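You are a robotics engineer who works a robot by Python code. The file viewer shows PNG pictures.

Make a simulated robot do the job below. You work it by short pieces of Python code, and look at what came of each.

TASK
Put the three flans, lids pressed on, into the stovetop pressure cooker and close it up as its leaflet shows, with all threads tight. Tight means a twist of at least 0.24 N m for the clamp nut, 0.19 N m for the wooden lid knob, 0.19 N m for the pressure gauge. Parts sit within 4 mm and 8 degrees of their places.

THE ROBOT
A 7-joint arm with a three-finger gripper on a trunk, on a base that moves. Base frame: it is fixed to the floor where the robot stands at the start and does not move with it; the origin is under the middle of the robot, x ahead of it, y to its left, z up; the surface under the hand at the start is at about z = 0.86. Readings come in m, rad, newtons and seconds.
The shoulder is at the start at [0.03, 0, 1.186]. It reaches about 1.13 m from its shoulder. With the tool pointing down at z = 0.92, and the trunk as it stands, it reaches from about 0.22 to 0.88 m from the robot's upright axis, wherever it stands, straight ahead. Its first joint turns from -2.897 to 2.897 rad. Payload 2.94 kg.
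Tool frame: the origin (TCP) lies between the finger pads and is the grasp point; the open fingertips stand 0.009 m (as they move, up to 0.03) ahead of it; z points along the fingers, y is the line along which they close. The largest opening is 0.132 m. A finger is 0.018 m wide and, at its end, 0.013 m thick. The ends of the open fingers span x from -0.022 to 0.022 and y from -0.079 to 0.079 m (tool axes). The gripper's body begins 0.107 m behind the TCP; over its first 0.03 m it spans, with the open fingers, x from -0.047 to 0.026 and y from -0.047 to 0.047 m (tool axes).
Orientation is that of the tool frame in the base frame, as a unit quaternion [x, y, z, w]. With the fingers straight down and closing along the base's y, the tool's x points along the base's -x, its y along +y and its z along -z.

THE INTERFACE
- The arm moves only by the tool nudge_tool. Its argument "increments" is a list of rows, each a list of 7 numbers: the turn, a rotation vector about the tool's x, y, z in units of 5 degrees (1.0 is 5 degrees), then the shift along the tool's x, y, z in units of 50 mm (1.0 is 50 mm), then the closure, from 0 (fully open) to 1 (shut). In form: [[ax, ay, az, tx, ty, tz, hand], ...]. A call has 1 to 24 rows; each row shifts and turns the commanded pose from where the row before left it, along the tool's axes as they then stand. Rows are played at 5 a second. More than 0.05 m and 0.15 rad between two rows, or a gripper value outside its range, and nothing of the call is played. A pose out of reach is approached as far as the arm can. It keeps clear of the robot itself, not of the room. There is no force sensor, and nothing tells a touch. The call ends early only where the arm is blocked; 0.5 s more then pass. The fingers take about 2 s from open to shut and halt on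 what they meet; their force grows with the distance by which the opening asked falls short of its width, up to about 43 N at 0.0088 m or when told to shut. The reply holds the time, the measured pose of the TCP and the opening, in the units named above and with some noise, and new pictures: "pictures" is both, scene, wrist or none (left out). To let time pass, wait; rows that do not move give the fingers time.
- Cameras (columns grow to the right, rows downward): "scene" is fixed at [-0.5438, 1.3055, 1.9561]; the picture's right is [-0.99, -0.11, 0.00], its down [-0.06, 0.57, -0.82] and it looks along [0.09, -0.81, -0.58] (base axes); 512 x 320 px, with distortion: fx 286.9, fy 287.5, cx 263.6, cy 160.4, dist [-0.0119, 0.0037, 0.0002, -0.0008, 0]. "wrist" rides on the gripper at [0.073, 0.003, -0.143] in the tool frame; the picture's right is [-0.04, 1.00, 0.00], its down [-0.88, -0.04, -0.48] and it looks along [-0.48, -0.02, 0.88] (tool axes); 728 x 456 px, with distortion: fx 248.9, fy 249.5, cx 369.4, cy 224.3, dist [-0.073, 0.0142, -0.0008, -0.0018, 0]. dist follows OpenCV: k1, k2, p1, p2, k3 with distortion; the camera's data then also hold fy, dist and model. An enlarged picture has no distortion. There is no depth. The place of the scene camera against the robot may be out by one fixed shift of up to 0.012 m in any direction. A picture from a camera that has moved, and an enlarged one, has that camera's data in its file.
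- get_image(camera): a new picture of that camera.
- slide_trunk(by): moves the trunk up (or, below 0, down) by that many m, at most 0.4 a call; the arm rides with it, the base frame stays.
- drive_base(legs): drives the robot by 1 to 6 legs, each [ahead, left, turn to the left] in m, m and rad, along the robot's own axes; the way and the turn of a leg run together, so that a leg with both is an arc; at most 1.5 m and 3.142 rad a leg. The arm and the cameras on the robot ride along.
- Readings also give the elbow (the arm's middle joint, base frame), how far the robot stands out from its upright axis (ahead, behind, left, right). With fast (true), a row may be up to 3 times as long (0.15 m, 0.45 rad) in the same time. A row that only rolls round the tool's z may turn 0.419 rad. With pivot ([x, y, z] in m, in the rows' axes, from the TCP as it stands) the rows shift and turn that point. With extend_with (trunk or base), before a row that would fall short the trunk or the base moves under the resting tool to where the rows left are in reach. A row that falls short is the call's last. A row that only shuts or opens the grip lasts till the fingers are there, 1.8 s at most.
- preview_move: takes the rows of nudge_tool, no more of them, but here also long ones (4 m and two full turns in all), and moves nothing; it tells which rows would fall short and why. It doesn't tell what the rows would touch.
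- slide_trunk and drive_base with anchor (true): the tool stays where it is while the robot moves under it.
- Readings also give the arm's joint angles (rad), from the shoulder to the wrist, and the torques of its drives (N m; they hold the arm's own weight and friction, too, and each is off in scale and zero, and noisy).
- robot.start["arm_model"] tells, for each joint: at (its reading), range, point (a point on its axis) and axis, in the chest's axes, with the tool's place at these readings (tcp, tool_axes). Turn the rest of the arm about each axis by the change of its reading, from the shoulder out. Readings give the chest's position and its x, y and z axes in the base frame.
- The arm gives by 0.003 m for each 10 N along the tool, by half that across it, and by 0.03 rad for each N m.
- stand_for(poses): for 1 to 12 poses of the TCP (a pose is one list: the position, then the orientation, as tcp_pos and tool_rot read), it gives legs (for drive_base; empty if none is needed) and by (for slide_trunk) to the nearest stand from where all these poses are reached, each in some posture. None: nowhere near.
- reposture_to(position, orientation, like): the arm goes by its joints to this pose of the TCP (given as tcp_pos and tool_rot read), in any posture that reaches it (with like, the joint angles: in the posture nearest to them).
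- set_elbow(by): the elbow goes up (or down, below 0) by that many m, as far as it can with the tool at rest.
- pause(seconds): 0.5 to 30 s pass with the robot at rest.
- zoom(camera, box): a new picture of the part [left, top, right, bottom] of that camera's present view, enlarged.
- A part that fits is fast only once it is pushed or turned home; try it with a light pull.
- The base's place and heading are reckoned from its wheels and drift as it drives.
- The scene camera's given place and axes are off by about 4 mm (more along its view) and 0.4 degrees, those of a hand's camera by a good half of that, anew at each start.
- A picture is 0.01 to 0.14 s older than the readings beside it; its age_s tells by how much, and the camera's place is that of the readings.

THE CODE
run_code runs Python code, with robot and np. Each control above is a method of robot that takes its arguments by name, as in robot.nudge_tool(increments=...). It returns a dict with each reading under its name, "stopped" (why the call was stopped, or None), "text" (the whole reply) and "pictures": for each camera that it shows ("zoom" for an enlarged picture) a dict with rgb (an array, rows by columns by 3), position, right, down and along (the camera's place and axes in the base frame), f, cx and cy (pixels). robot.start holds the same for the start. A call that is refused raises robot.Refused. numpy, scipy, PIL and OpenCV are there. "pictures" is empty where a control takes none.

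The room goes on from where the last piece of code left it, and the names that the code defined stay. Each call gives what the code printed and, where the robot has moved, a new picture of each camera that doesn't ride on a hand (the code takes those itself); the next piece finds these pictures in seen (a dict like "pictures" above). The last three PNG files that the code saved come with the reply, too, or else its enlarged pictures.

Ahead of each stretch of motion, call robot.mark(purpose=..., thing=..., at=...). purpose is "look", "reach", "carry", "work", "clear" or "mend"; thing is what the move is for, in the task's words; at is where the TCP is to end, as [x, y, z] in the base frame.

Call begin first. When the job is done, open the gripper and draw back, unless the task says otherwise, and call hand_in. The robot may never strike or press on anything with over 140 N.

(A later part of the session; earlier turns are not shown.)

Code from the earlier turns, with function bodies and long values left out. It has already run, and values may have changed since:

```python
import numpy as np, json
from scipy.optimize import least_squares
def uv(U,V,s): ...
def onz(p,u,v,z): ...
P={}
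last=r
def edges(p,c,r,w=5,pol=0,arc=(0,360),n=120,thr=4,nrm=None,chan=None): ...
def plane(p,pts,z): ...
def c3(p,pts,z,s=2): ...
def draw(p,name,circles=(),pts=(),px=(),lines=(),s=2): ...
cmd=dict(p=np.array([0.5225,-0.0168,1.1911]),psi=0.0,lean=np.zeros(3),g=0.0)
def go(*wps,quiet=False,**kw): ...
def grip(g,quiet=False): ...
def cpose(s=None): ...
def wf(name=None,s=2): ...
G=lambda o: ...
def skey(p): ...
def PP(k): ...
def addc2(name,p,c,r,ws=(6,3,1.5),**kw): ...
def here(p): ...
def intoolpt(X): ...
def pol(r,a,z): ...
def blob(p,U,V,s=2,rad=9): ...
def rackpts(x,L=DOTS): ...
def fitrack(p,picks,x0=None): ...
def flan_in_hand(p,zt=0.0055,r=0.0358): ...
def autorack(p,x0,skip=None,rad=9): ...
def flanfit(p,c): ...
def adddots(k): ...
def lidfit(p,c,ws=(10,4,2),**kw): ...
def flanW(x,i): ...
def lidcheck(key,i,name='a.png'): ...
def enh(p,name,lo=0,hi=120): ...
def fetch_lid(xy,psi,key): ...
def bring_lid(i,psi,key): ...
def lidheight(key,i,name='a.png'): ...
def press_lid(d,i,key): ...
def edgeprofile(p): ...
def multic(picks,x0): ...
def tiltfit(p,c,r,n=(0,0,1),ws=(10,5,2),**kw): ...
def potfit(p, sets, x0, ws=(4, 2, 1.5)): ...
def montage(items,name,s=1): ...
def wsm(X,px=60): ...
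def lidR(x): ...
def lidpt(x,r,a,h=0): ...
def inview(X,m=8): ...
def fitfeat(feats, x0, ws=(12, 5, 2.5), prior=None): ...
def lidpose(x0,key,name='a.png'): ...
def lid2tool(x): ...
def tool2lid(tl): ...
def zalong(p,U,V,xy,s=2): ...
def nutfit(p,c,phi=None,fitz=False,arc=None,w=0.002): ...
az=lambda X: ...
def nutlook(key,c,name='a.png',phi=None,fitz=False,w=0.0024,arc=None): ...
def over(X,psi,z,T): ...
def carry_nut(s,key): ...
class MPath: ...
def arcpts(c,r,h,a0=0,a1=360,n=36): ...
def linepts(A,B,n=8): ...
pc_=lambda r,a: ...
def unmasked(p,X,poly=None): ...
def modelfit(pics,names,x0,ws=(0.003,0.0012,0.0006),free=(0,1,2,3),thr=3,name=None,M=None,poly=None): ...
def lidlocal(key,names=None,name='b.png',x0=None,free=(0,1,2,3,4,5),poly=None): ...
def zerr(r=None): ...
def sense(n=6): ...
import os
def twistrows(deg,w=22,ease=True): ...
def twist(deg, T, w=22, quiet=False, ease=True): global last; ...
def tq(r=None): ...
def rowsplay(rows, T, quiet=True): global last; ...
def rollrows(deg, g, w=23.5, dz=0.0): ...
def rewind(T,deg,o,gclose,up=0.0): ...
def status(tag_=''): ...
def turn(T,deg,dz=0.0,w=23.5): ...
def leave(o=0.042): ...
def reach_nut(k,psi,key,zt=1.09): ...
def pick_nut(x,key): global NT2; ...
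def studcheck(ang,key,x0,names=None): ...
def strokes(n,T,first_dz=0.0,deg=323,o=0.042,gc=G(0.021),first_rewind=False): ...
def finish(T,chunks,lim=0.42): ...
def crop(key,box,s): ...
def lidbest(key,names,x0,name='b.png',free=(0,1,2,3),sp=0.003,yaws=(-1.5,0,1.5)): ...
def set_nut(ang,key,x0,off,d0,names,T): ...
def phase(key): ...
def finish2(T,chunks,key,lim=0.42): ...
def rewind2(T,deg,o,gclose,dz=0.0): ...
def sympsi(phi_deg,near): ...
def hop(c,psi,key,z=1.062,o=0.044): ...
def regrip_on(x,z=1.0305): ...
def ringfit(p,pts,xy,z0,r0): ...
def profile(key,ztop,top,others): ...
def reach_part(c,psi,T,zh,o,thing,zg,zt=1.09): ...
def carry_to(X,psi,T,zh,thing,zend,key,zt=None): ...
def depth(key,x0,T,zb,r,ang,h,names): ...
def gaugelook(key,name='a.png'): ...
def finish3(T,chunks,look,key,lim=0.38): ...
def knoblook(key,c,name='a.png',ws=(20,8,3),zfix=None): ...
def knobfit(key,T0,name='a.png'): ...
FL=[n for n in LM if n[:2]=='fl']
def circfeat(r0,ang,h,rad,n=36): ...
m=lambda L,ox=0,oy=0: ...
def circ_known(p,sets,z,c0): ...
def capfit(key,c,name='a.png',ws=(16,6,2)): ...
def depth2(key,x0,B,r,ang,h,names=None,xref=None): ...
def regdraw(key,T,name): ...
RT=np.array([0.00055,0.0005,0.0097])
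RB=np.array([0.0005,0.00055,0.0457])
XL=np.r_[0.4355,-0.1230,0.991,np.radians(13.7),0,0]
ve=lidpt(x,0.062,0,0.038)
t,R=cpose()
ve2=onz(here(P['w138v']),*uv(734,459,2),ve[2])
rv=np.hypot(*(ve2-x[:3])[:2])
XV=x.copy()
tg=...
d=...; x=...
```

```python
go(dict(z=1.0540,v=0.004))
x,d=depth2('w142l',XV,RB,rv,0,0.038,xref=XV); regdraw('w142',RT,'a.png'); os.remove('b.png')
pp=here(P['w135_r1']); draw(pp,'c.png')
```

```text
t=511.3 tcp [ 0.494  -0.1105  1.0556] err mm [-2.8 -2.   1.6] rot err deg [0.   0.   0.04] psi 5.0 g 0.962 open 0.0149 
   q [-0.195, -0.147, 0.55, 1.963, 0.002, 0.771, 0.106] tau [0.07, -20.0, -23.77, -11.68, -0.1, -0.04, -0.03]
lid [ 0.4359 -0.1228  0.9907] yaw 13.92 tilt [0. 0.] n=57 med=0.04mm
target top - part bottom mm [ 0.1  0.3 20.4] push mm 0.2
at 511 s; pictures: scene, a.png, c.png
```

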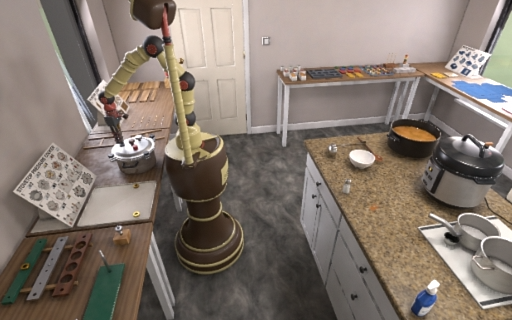

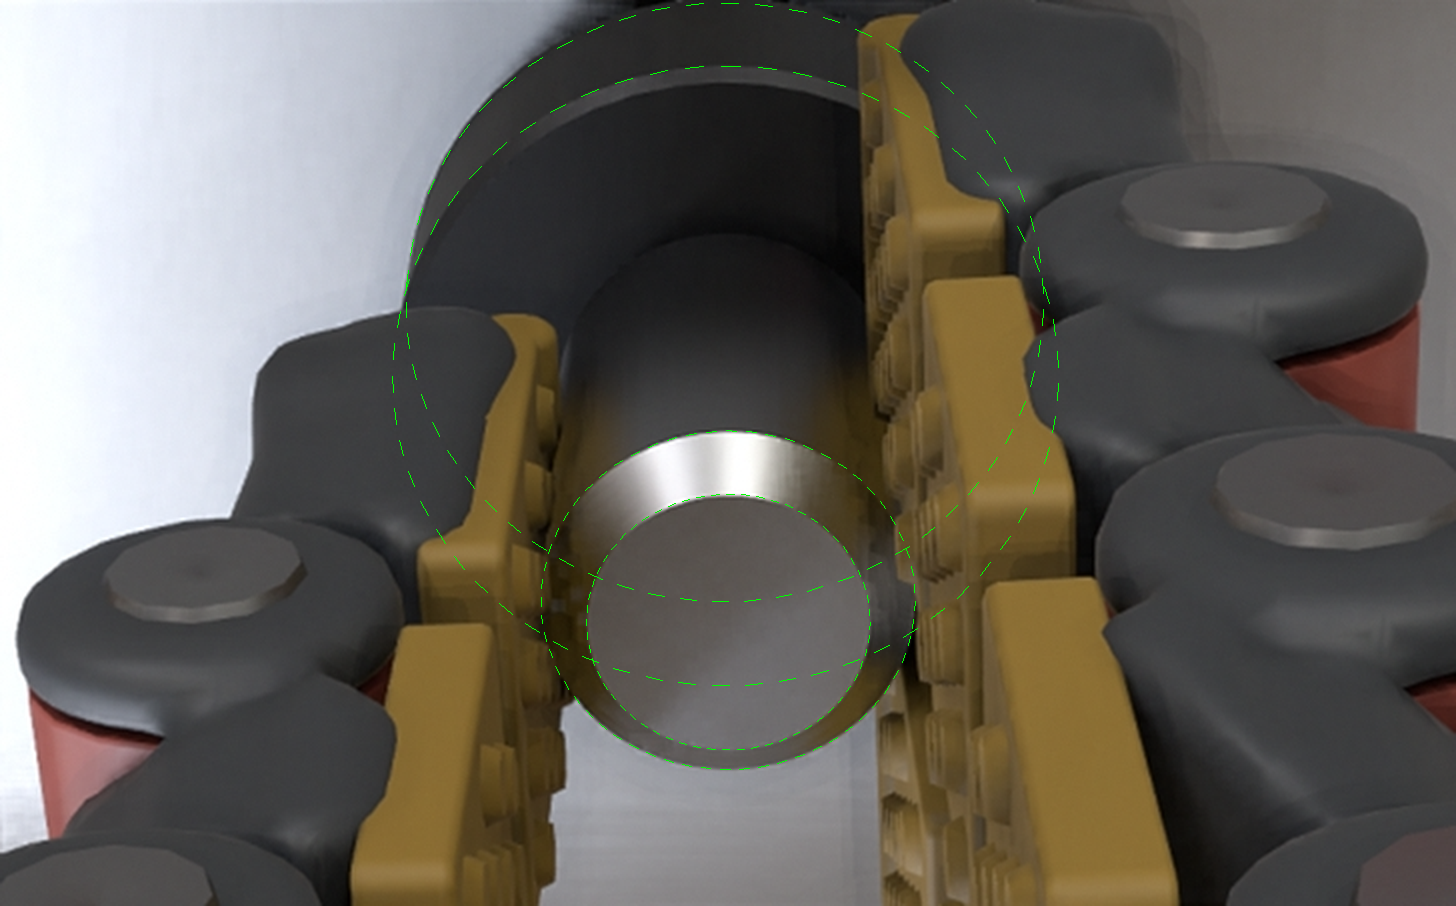

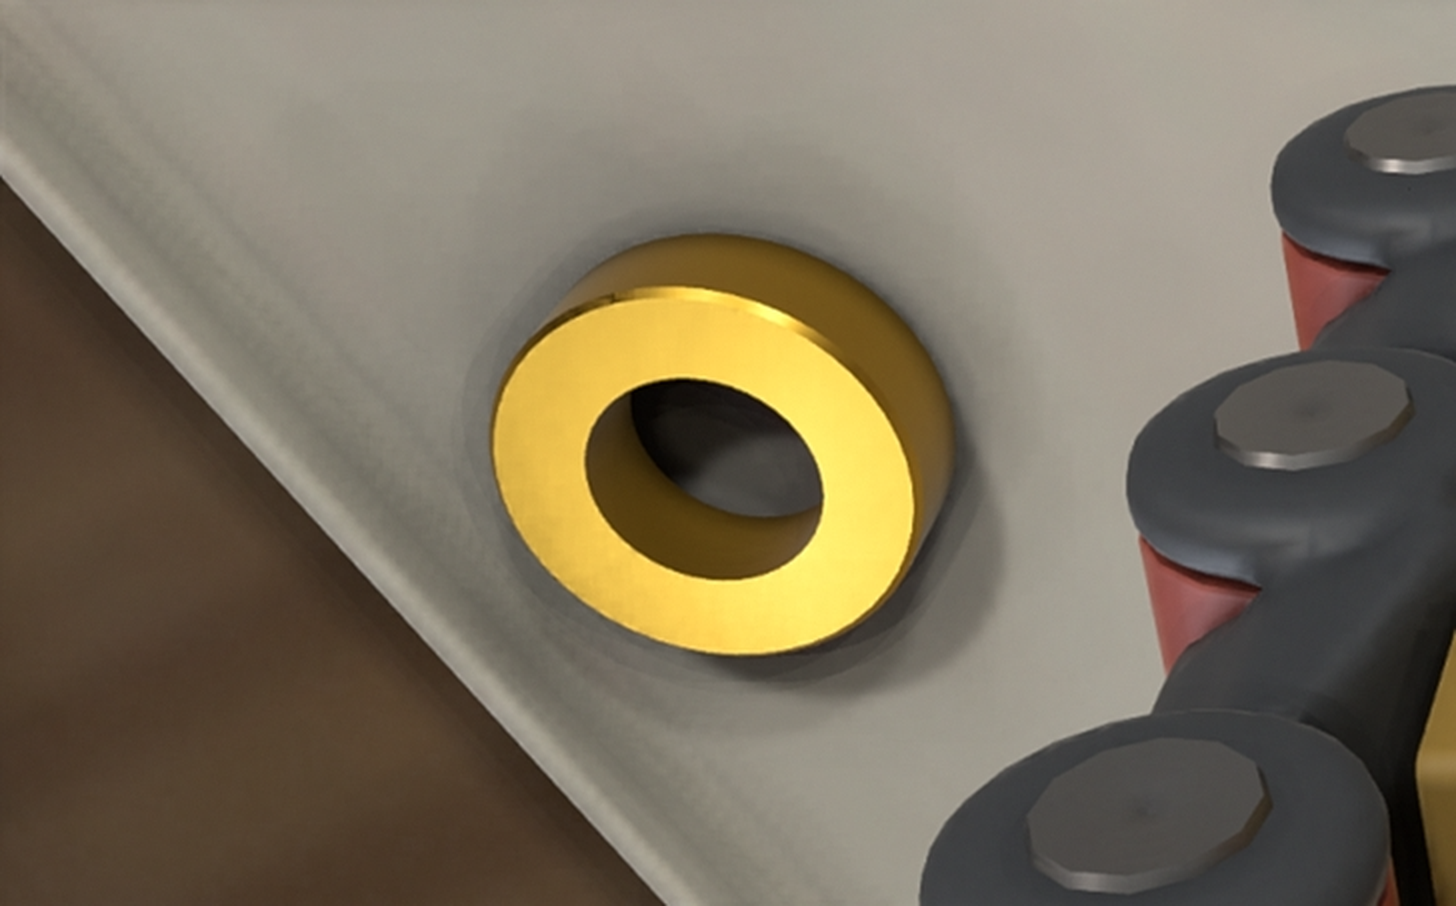

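```python
go(dict(z=1.0522,v=0.004),quiet=True)
robot.mark(purpose='clear',thing='pressure regulator',at=[float(cmd['p'][0]),float(cmd['p'][1]),1.10]); grip(G(0.030))
regdraw('w143',RT,'a.png')
c1,r=c3(pp,[(586,460),(690,379),(823,495),(725,580)],0.8738); print(c1,r)
for z in (0.873,0.875):
    e=plane(pp,[uv(0,178,2),uv(665,905,2),uv(0,110,2),uv(720,900,2)],z); u=e[1]-e[0]; u/=np.linalg.norm(u); n=np.array([-u[1],u[0],0]); print(z,((e-c1)@n*1000).round(1),np.degrees(np.arctan2(u[1],u[0])))
pq=here(P['w107']); draw(P['w106f'],'b.png') if False else None
e=plane(here(P['w106']),[uv(140,0,2),uv(86,495,2),uv(170,0,2),uv(118,495,2)],0.873); print(((e-np.r_[0.3416,0.0993,0.873])@n*1000).round(1)); os.remove('c.png')
```

```text
t=512.8 tcp [ 0.4936 -0.1103  1.0554] err mm [-3.2 -1.8  3.2] rot err deg [-0.12  0.11  0.04] psi 5.0 g 0.773 open 0.0295 
   q [-0.195, -0.143, 0.552, 1.962, 0.0, 0.77, 0.108] tau [0.14, -19.86, -23.71, -11.52, -0.09, -0.07, -0.03]
[0.3414 0.1005 0.8738] 0.008672370347676622
0.873 [-28.5 -28.5 -24.7 -24.4] 15.865491885501225
0.875 [-26.9 -26.9 -23.1 -22.8] 15.865491885501257
[-30.5 -30.  -28.6 -27.9]
at 513 s; pictures: scene, a.png
```

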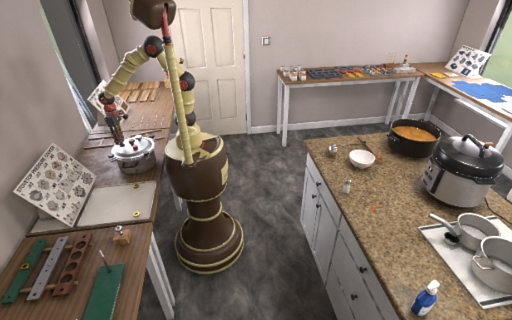

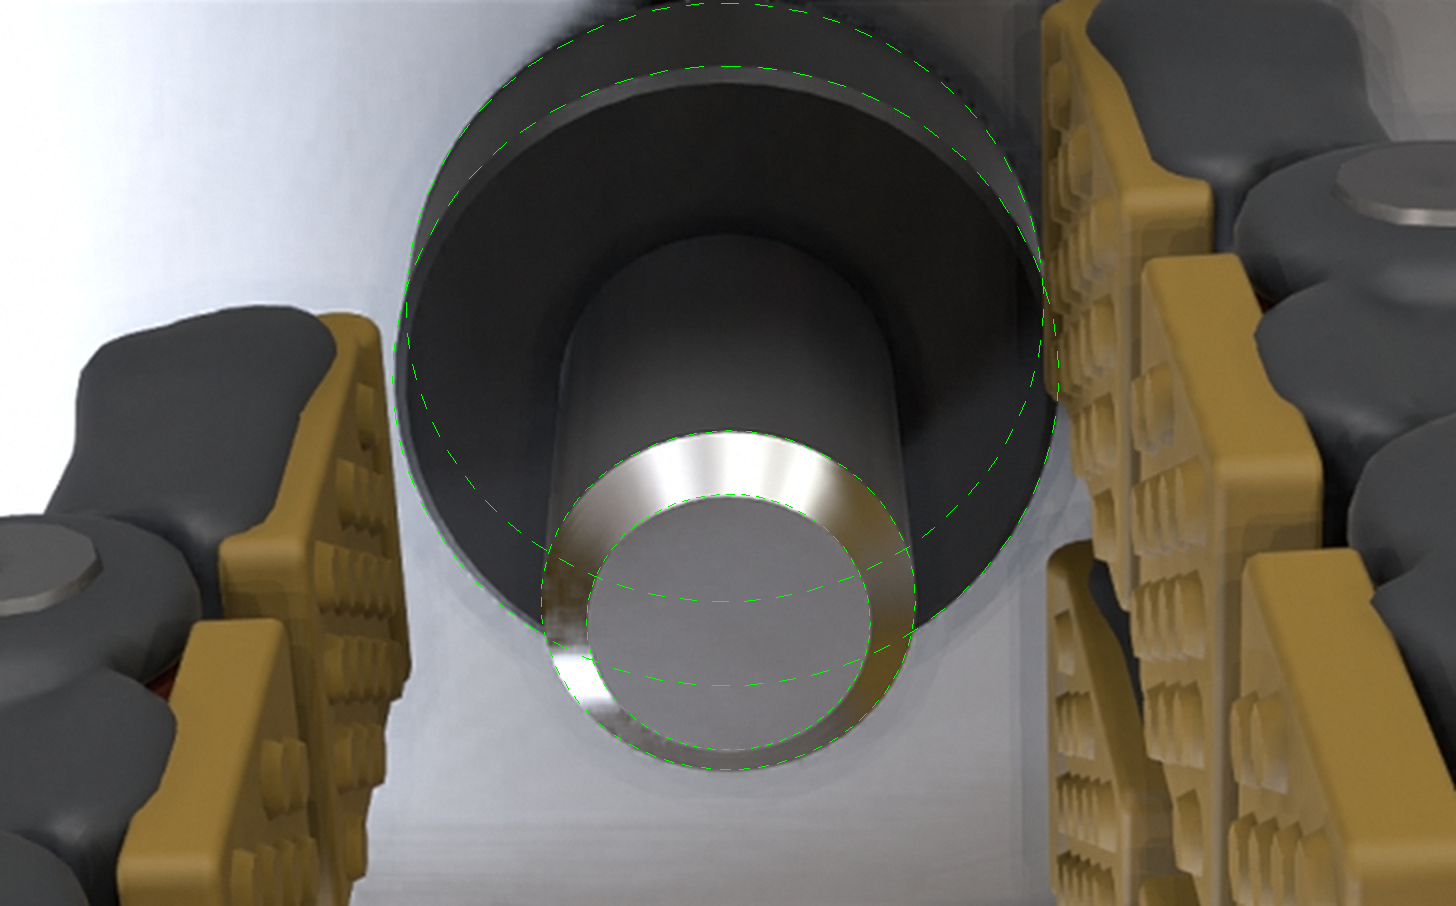

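```python
WT=np.array([0.0002,0.0004,0.021])
def ringlook(key,c,name='a.png',fix='zr',ws=(24,8,3)):
    P[key]=wsm(c,45); p=here(P[key]); c=np.array(c,float); a=cmd['psi']
    for w in ws:
        e1=edges(p,c,0.00875,w=w,arc=(a+100,a+260),n=50,chan=(1,0,-0.6),pol=1,thr=2)
        e2=edges(p,c-np.r_[0,0,0.0006],0.016,w=w,arc=(a-60,a+60),n=40,chan=(1,0.3,-1.3),pol=-1,thr=2)
        def f(v):
            z=v[2] if fix=='r' else c[2]
            return np.r_[np.hypot(*(plane(p,e1,z)[:,:2]-v[:2]).T)-0.00875,np.hypot(*(plane(p,e2,z-0.0006)[:,:2]-v[:2]).T)-0.016]
        s=least_squares(f,c,loss='cauchy',f_scale=0.0002,x_scale=0.001); c[:2]=s.x[:2]
        if fix=='r': c[2]=s.x[2]
    T=intoolpt(c); print('  ring',c,'in tool',(T*1000).round(1),'med %.2f'%(1000*np.median(np.abs(s.fun))),len(e1),len(e2)); draw(p,name,px=np.r_[e1,e2][::2],circles=[(c,0.00875),(c-np.r_[0,0,0.0006],0.016)]); return c
cr1=np.array([0.3412,0.0998,0.8738])
reach_part(cr1,-60,WT,0.93,0.042,'brass ring',0.895,zt=1.10)
c=ringlook('w144',cr1,ws=(36,12,3)); P['w144f']=wf('w.png')
```

```text
t=515.6 tcp [0.338  0.0958 0.9321] err mm [-3.  -3.7  2.1] rot err deg [-0.04  0.16  0.25] psi -60.0 g 0.682 open 0.0416 
   q [-0.852, -0.054, 0.724, 2.012, 0.005, 0.457, 1.892] tau [0.58, -20.0, -23.12, -8.47, -0.02, -0.06, -0.13]
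  ring [0.3407 0.1007 0.8738] in tool [ 1.3  0.5 56.2] med 0.05 50 40
at 516 s; pictures: scene, a.png, w.png
```

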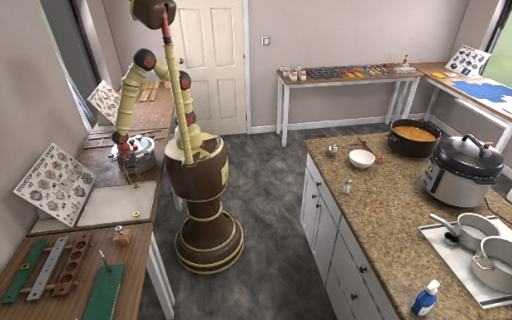

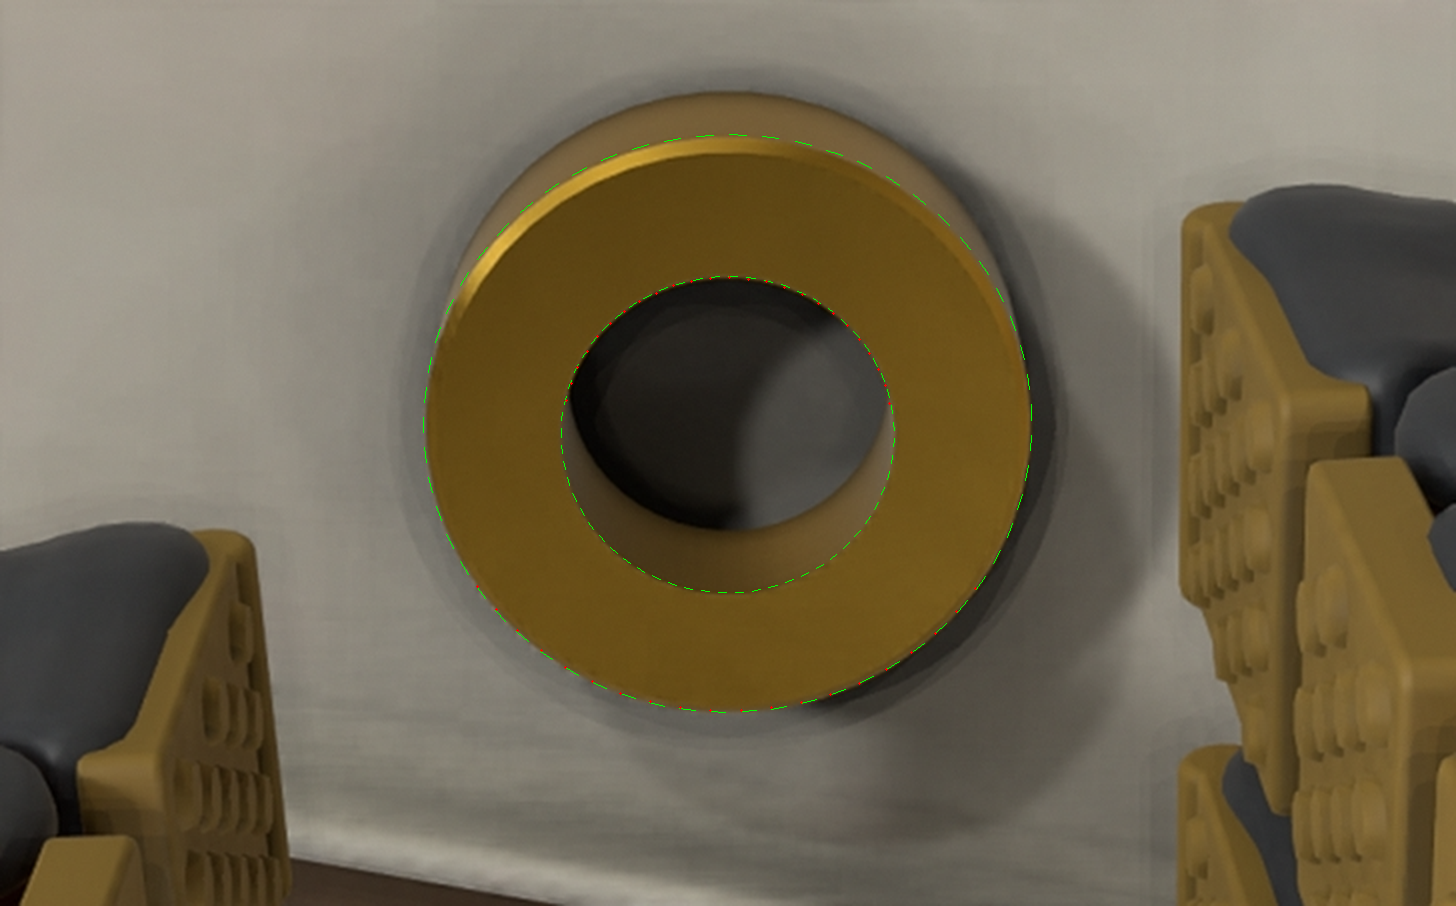

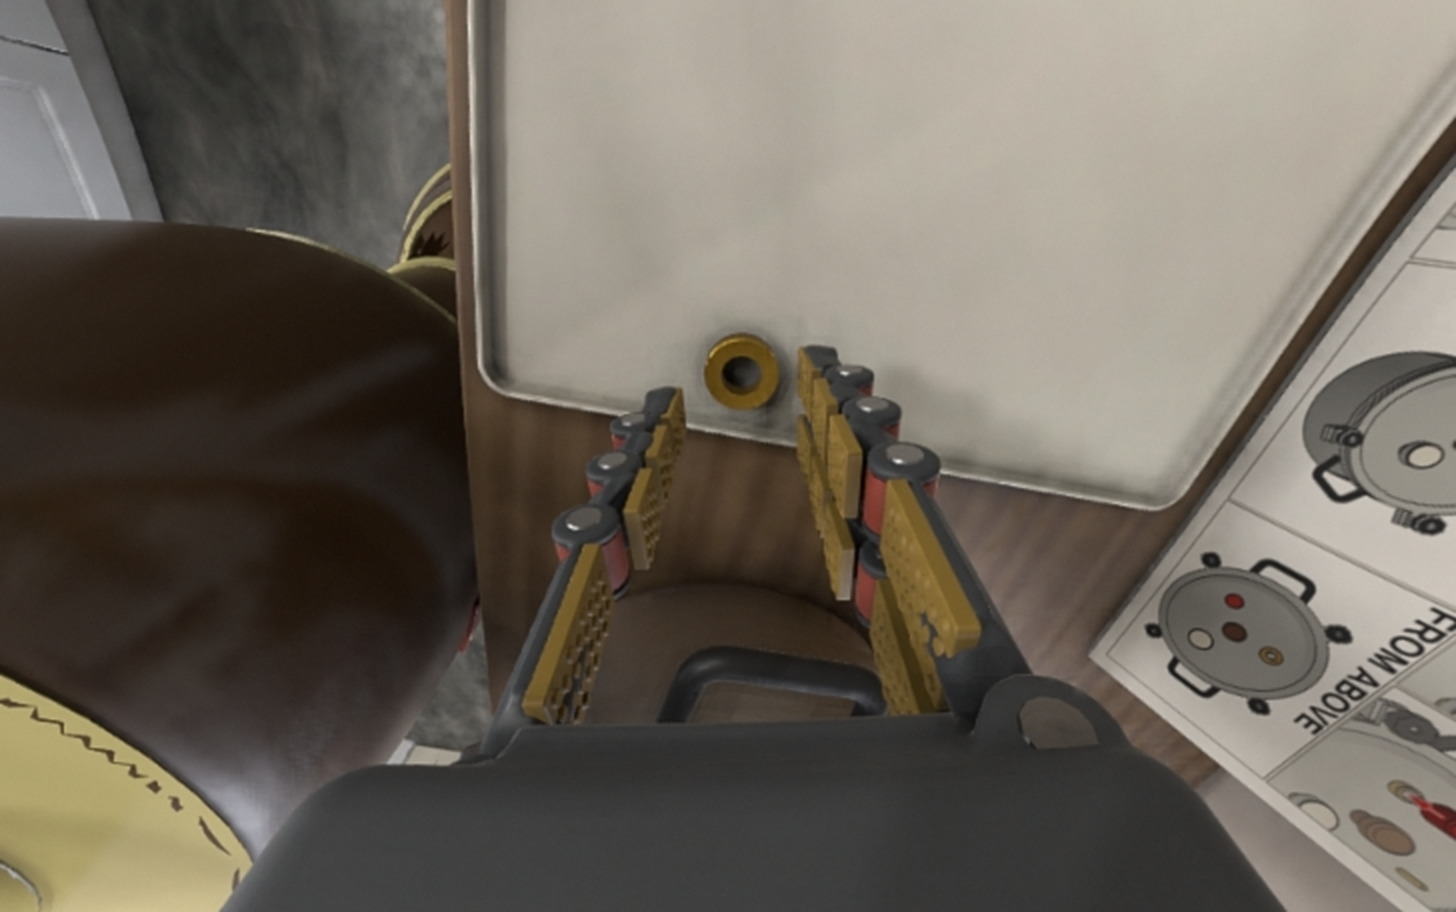

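```python
psi=-60.0
tg=np.array(over(c,psi,0.8948,WT)); print(tg, cmd['p'])
tg[:2]=cmd['p'][:2]+0.75*(tg[:2]-cmd['p'][:2])
robot.mark(purpose='reach',thing='brass ring',at=[float(v) for v in tg])
go(dict(p=[tg[0],tg[1],0.908],b=0.005),dict(p=tg,v=0.03))
c1=ringlook('r1b',c,'a.png',fix='z')
wf('w.png')
print(last['tcp_pos'],last.get('opening'))
```

```text
[0.3405 0.1004 0.8948] [0.341  0.0995 0.93  ]
t=516.9 tcp [0.3393 0.0988 0.8964] err mm [-1.3 -1.4  1.6] rot err deg [-0.04  0.16  0.25] psi -60.0 g 0.682 open 0.0416 
   q [-0.853, 0.01, 0.77, 1.979, 0.005, 0.38, 1.892] tau [-0.11, -22.02, -23.32, -7.23, -0.13, -0.02, -0.01]
  ring [0.339  0.0993 0.8738] in tool [ 0.1 -1.7 21. ] med 0.03 50 40
[0.3393, 0.0988, 0.8964] 0.0416
at 517 s; pictures: scene, a.png, w.png
```

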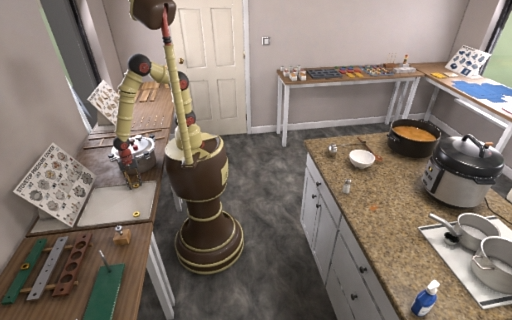

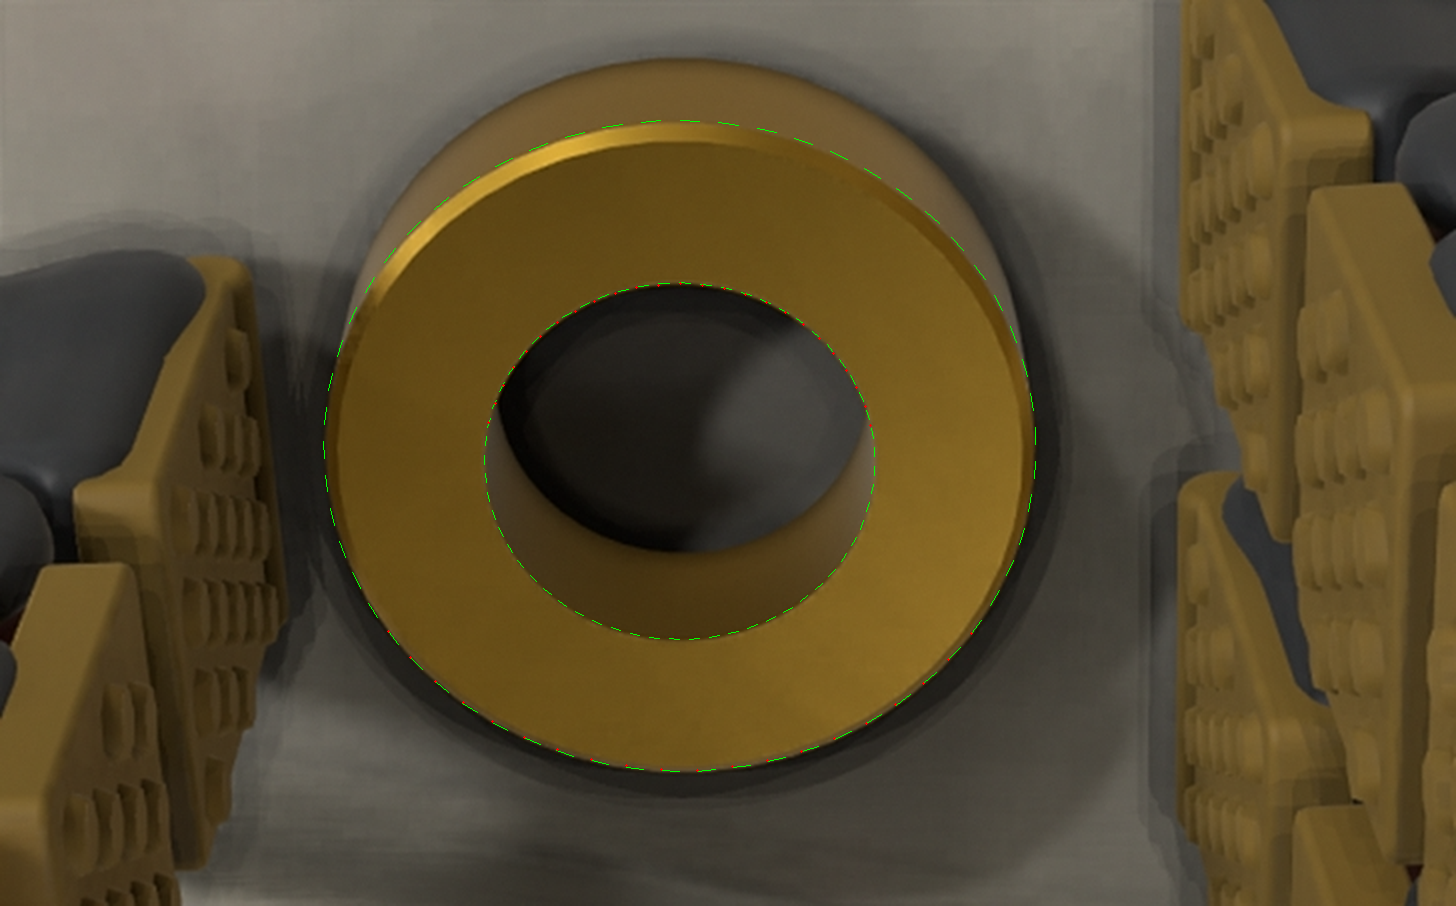

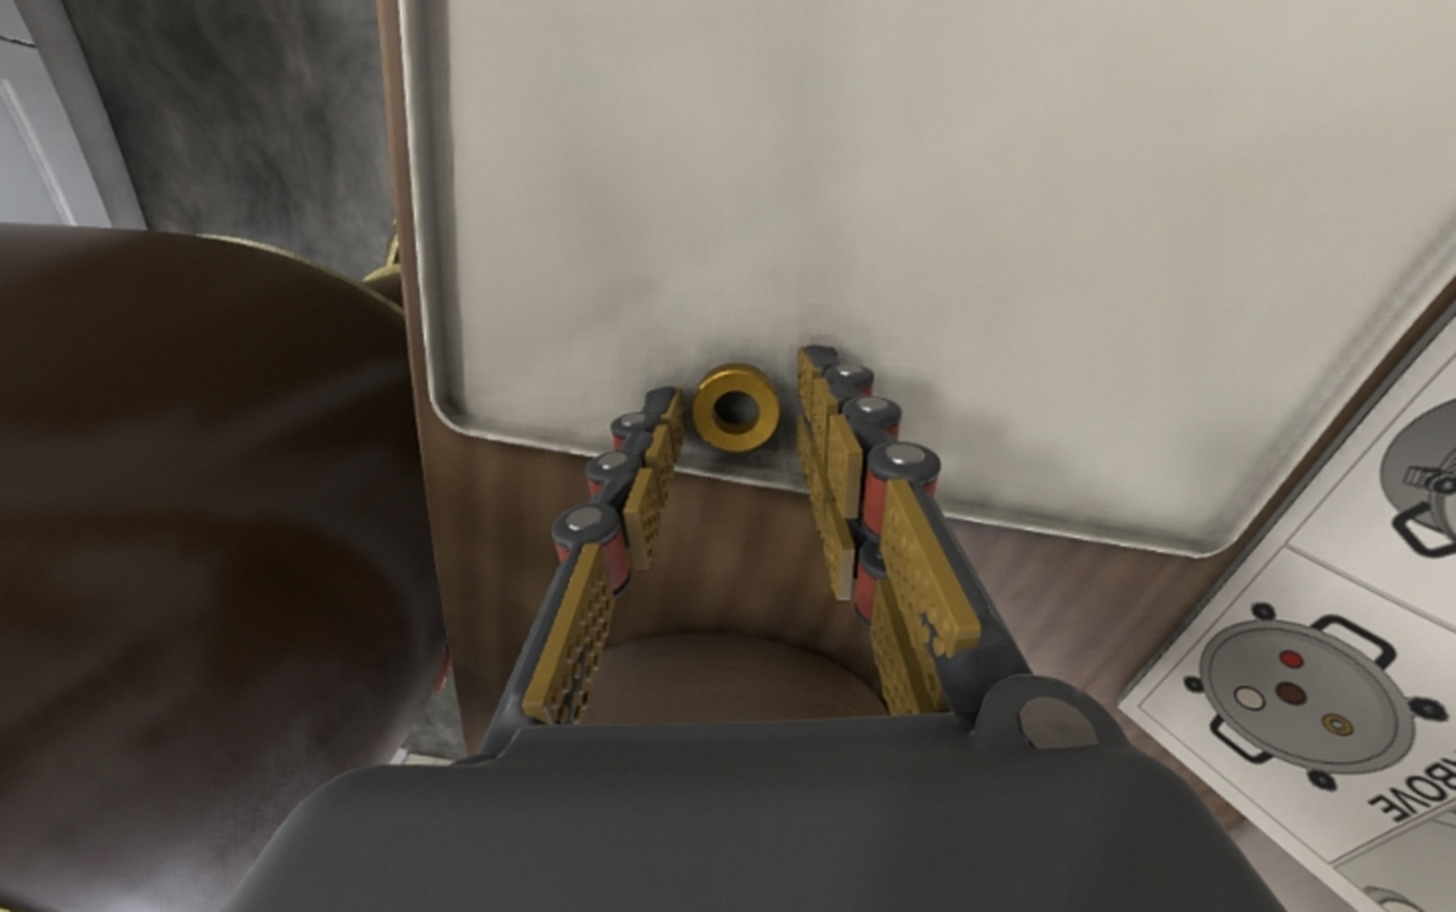

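```python
c1r=ringlook('r1b',c1,'a.png',fix='r',ws=(8,3))
grip(G(0.021))
t,R=cpose()
c2=ringlook('r1c',t+R@np.array([0,0,0.021]),'a.png',fix='z')
c2r=ringlook('r1c',c2,'b.png',fix='r',ws=(8,3))
```

```text
ring [0.3391 0.0991 0.8733] in tool [-0.2 -1.8 21.5] med 0.01 50 40
t=518.7 tcp [0.3387 0.0981 0.8968] err mm [-1.9 -2.1  2. ] rot err deg [-0.08  0.31  0.25] psi -60.0 g 0.841 open 0.0298 
   q [-0.853, 0.009, 0.77, 1.981, 0.003, 0.38, 1.894] tau [0.03, -22.32, -22.78, -7.11, -0.09, -0.11, -0.04]
  ring [0.3408 0.1013 0.8738] in tool [ 0.9  0.8 21. ] med 0.02 50 40
  ring [0.3408 0.1011 0.8736] in tool [ 0.7  0.7 21.2] med 0.01 50 40
at 519 s; pictures: scene, a.png, b.png
```

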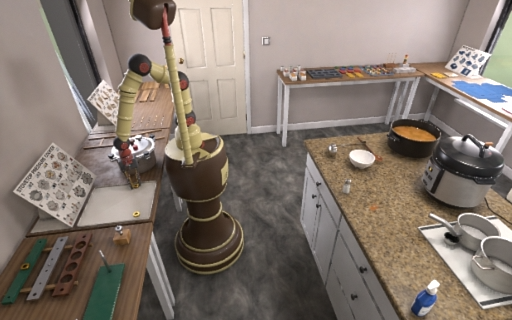

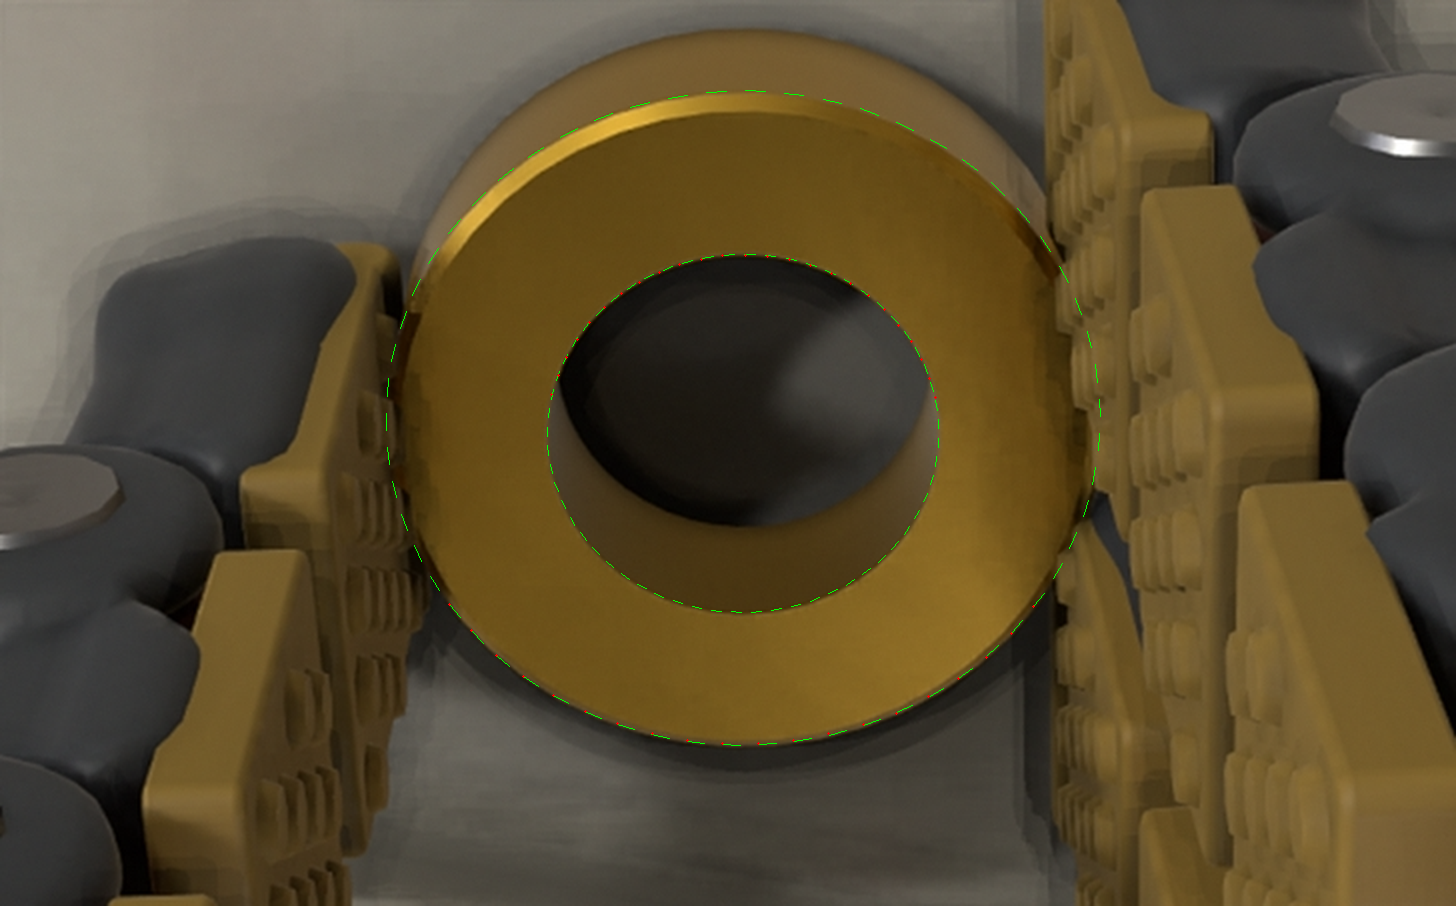

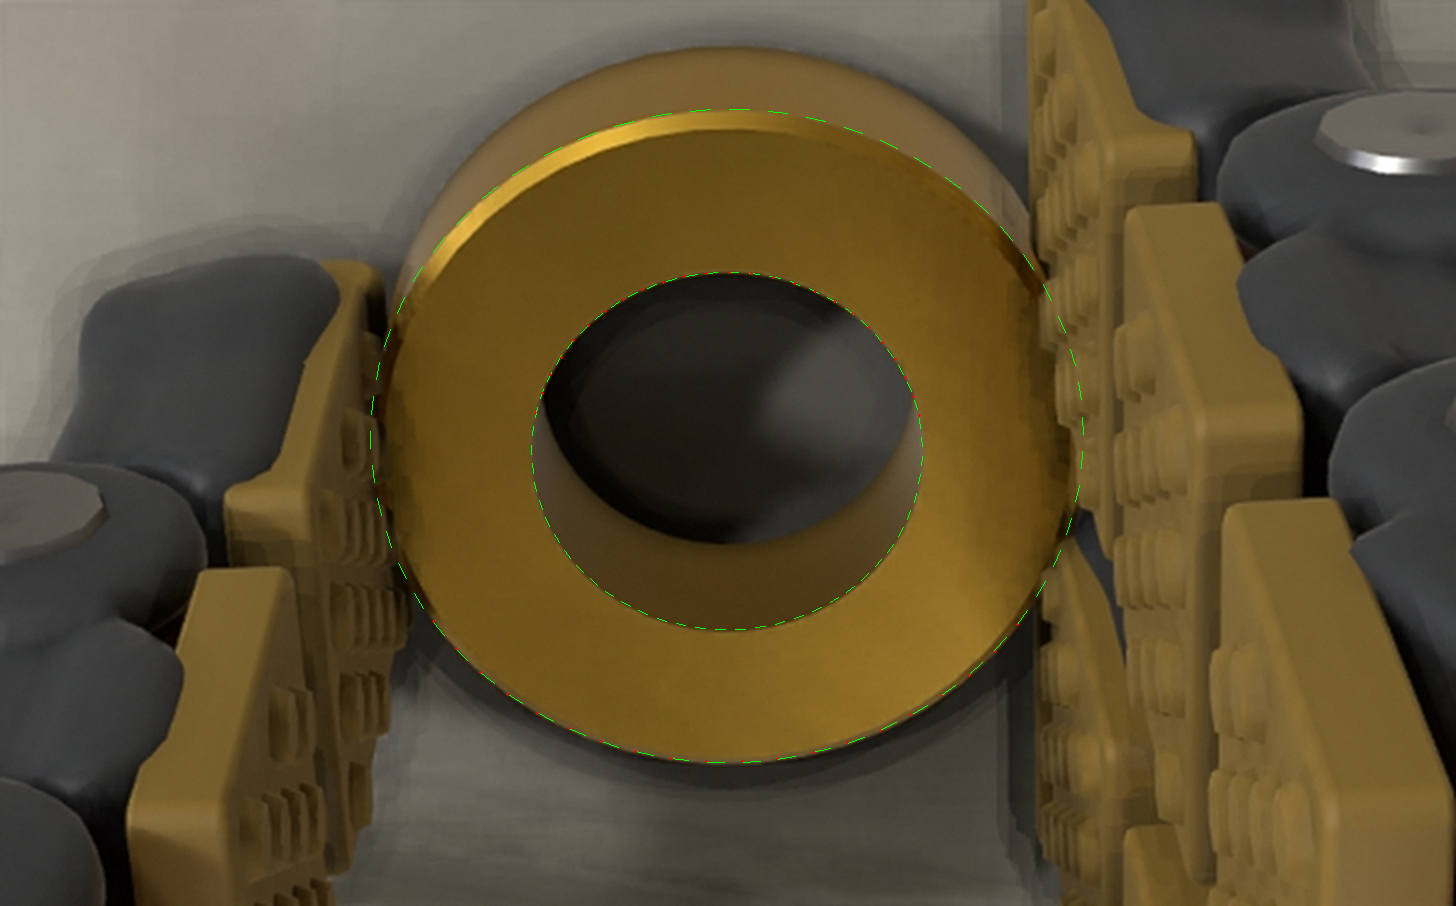

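```python
TR=np.array([0.0007,0.0007,0.0212])
STEM=np.array([0.4962,-0.1080,1.043])
psi=-10.0
tg=over(STEM,psi,1.081,TR+np.r_[0,0,0.009]); p0=cmd['p'].copy()
robot.mark(purpose='carry',thing='brass ring',at=[tg[0],tg[1],1.047])
go(dict(z=p0[2]+0.03,v=0.03,b=0.01),dict(p=[p0[0]+0.01,p0[1]-0.005,1.11],psi=-45,b=0.06),dict(p=[tg[0],tg[1],1.113],psi=psi-1,b=0.022),dict(p=tg,psi=psi))
t,R=cpose()
cr=ringlook('r1d',t+R@TR,'a.png',fix='r',ws=(8,3))
x,d=depth2('r1e',XV,intoolpt(cr)+np.r_[0,0,0.009],rv,0,0.052,xref=XV)
wf('w.png')
```

```text
t=522.2 tcp [ 0.4957 -0.1107  1.0835] err mm [-1.1 -1.9  2.5] rot err deg [0.01 0.11 0.13] psi -10.0 g 0.841 open 0.0298 
   q [-0.194, -0.166, 0.515, 1.955, 0.002, 0.834, 0.367] tau [0.91, -18.61, -24.04, -12.74, 0.01, 0.0, -0.09]
  ring [ 0.4963 -0.108   1.0595] in tool [ 0.6  0.7 21.5] med 0.04 50 40
lid [ 0.4341 -0.1235  0.9911] yaw 13.92 tilt [0. 0.] n=64 med=0.04mm
target top - part bottom mm [-1.8 -0.5 -7.4] push mm -0.3
at 522 s; pictures: scene, a.png, b.png, w.png
```

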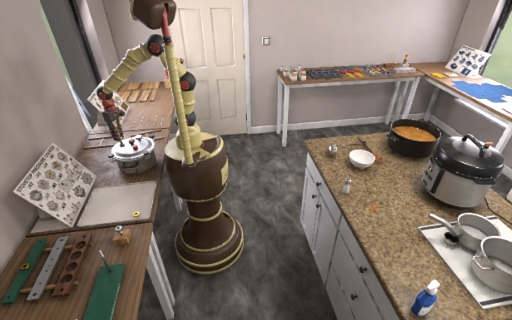

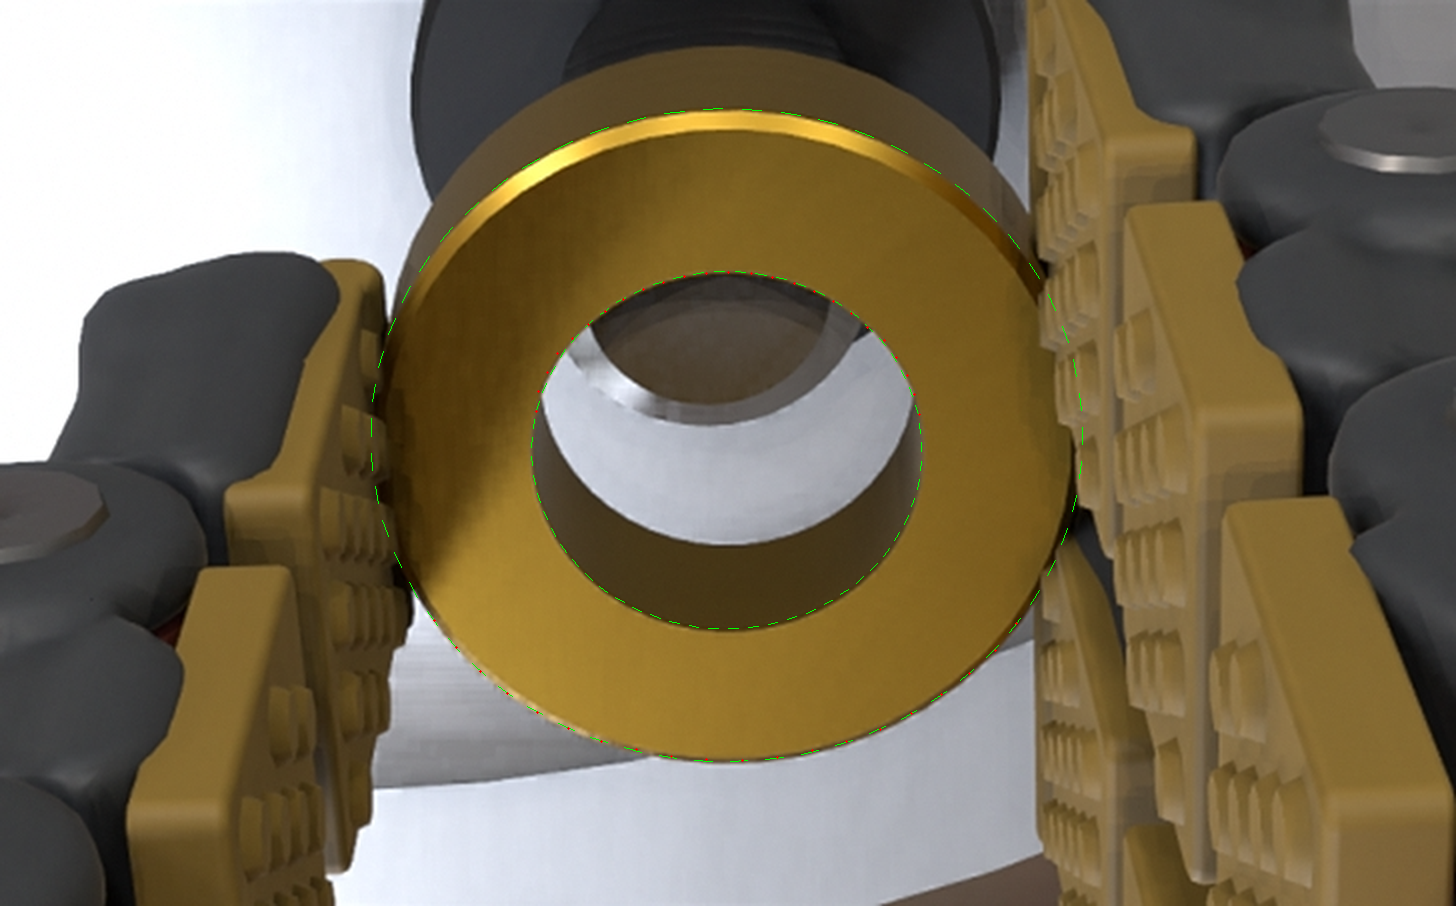

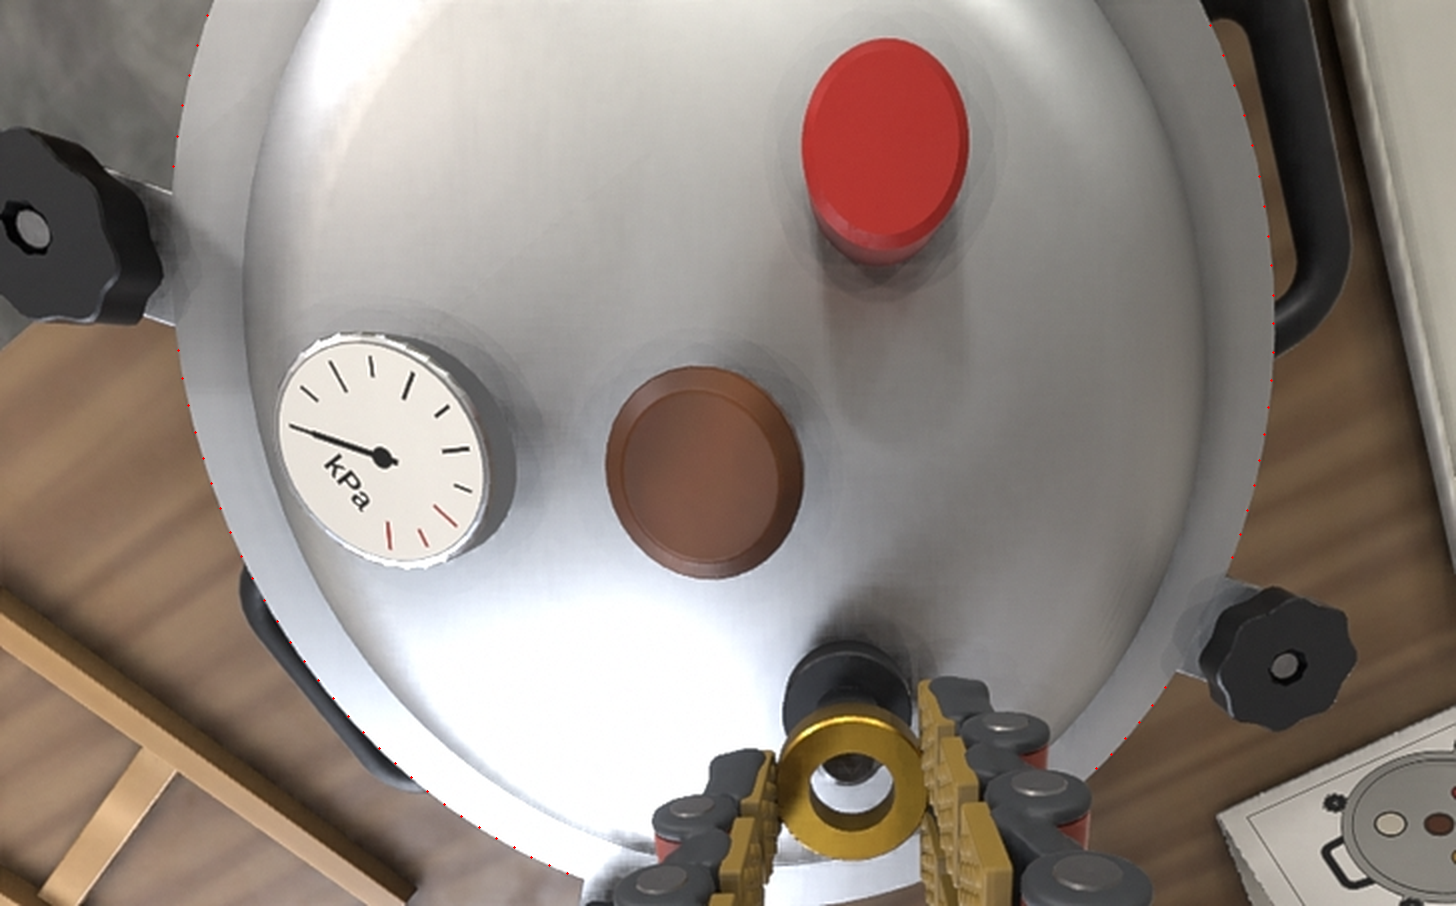

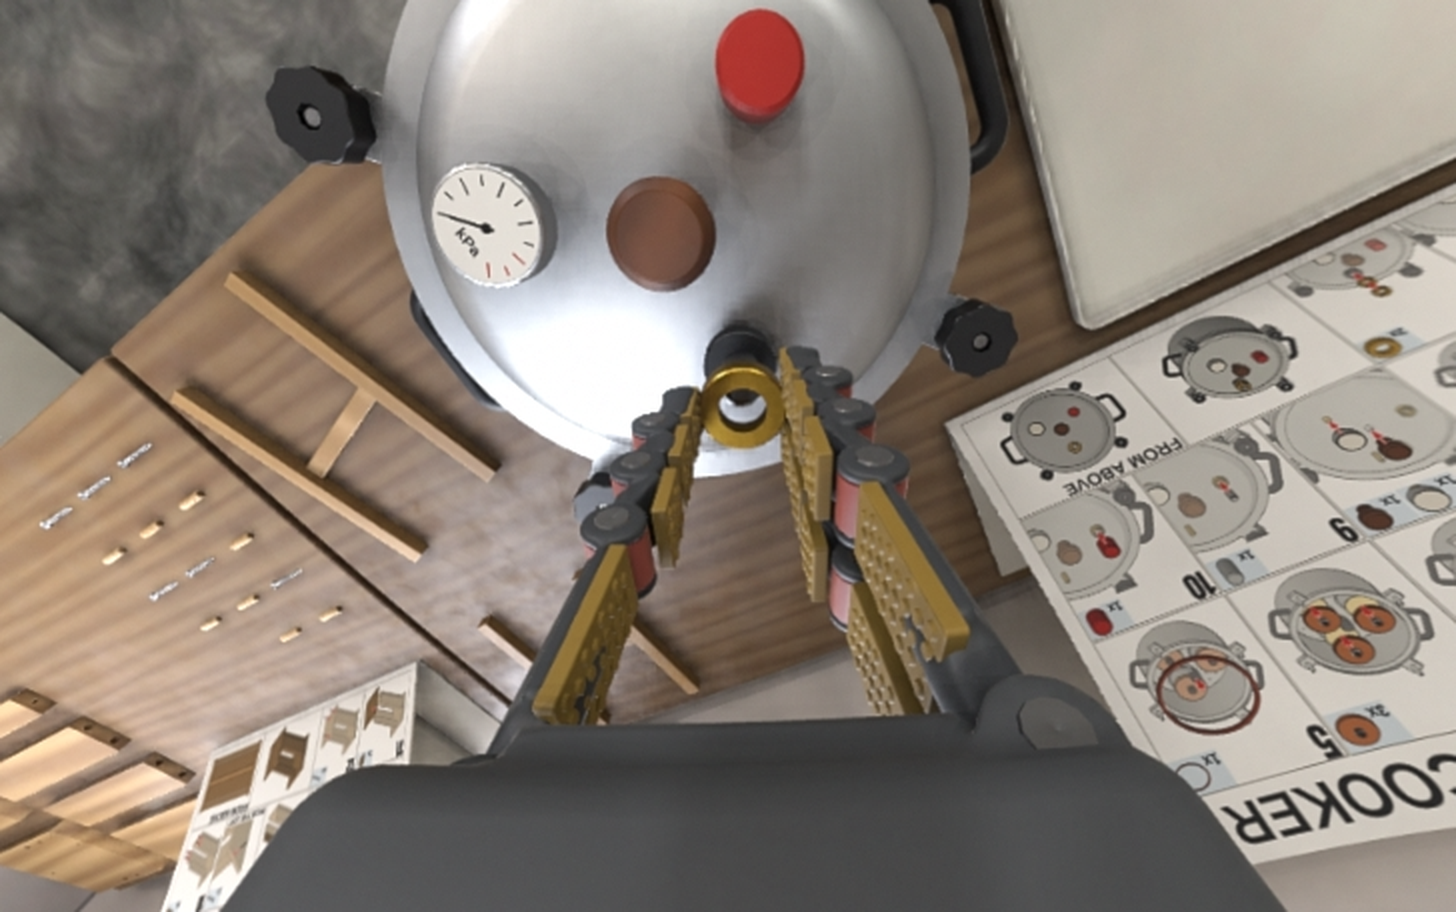

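```python
s=lidpt(x,rv,0,0.052); print(s, cr)
P['r1f']=wsm(s,50); p=here(P['r1f'])
draw(p,'a.png',circles=[(s,0.006),(s-np.r_[0,0,0.002],0.008),(s-np.r_[0,0,0.0262],0.016),(s-np.r_[0,0,0.036],0.016),(cr-np.r_[0,0,0.009],0.00875)])
```

```text
[ 0.4944 -0.1085  1.0431] [ 0.4963 -0.108   1.0595]
at 522 s; pictures: a.png
```

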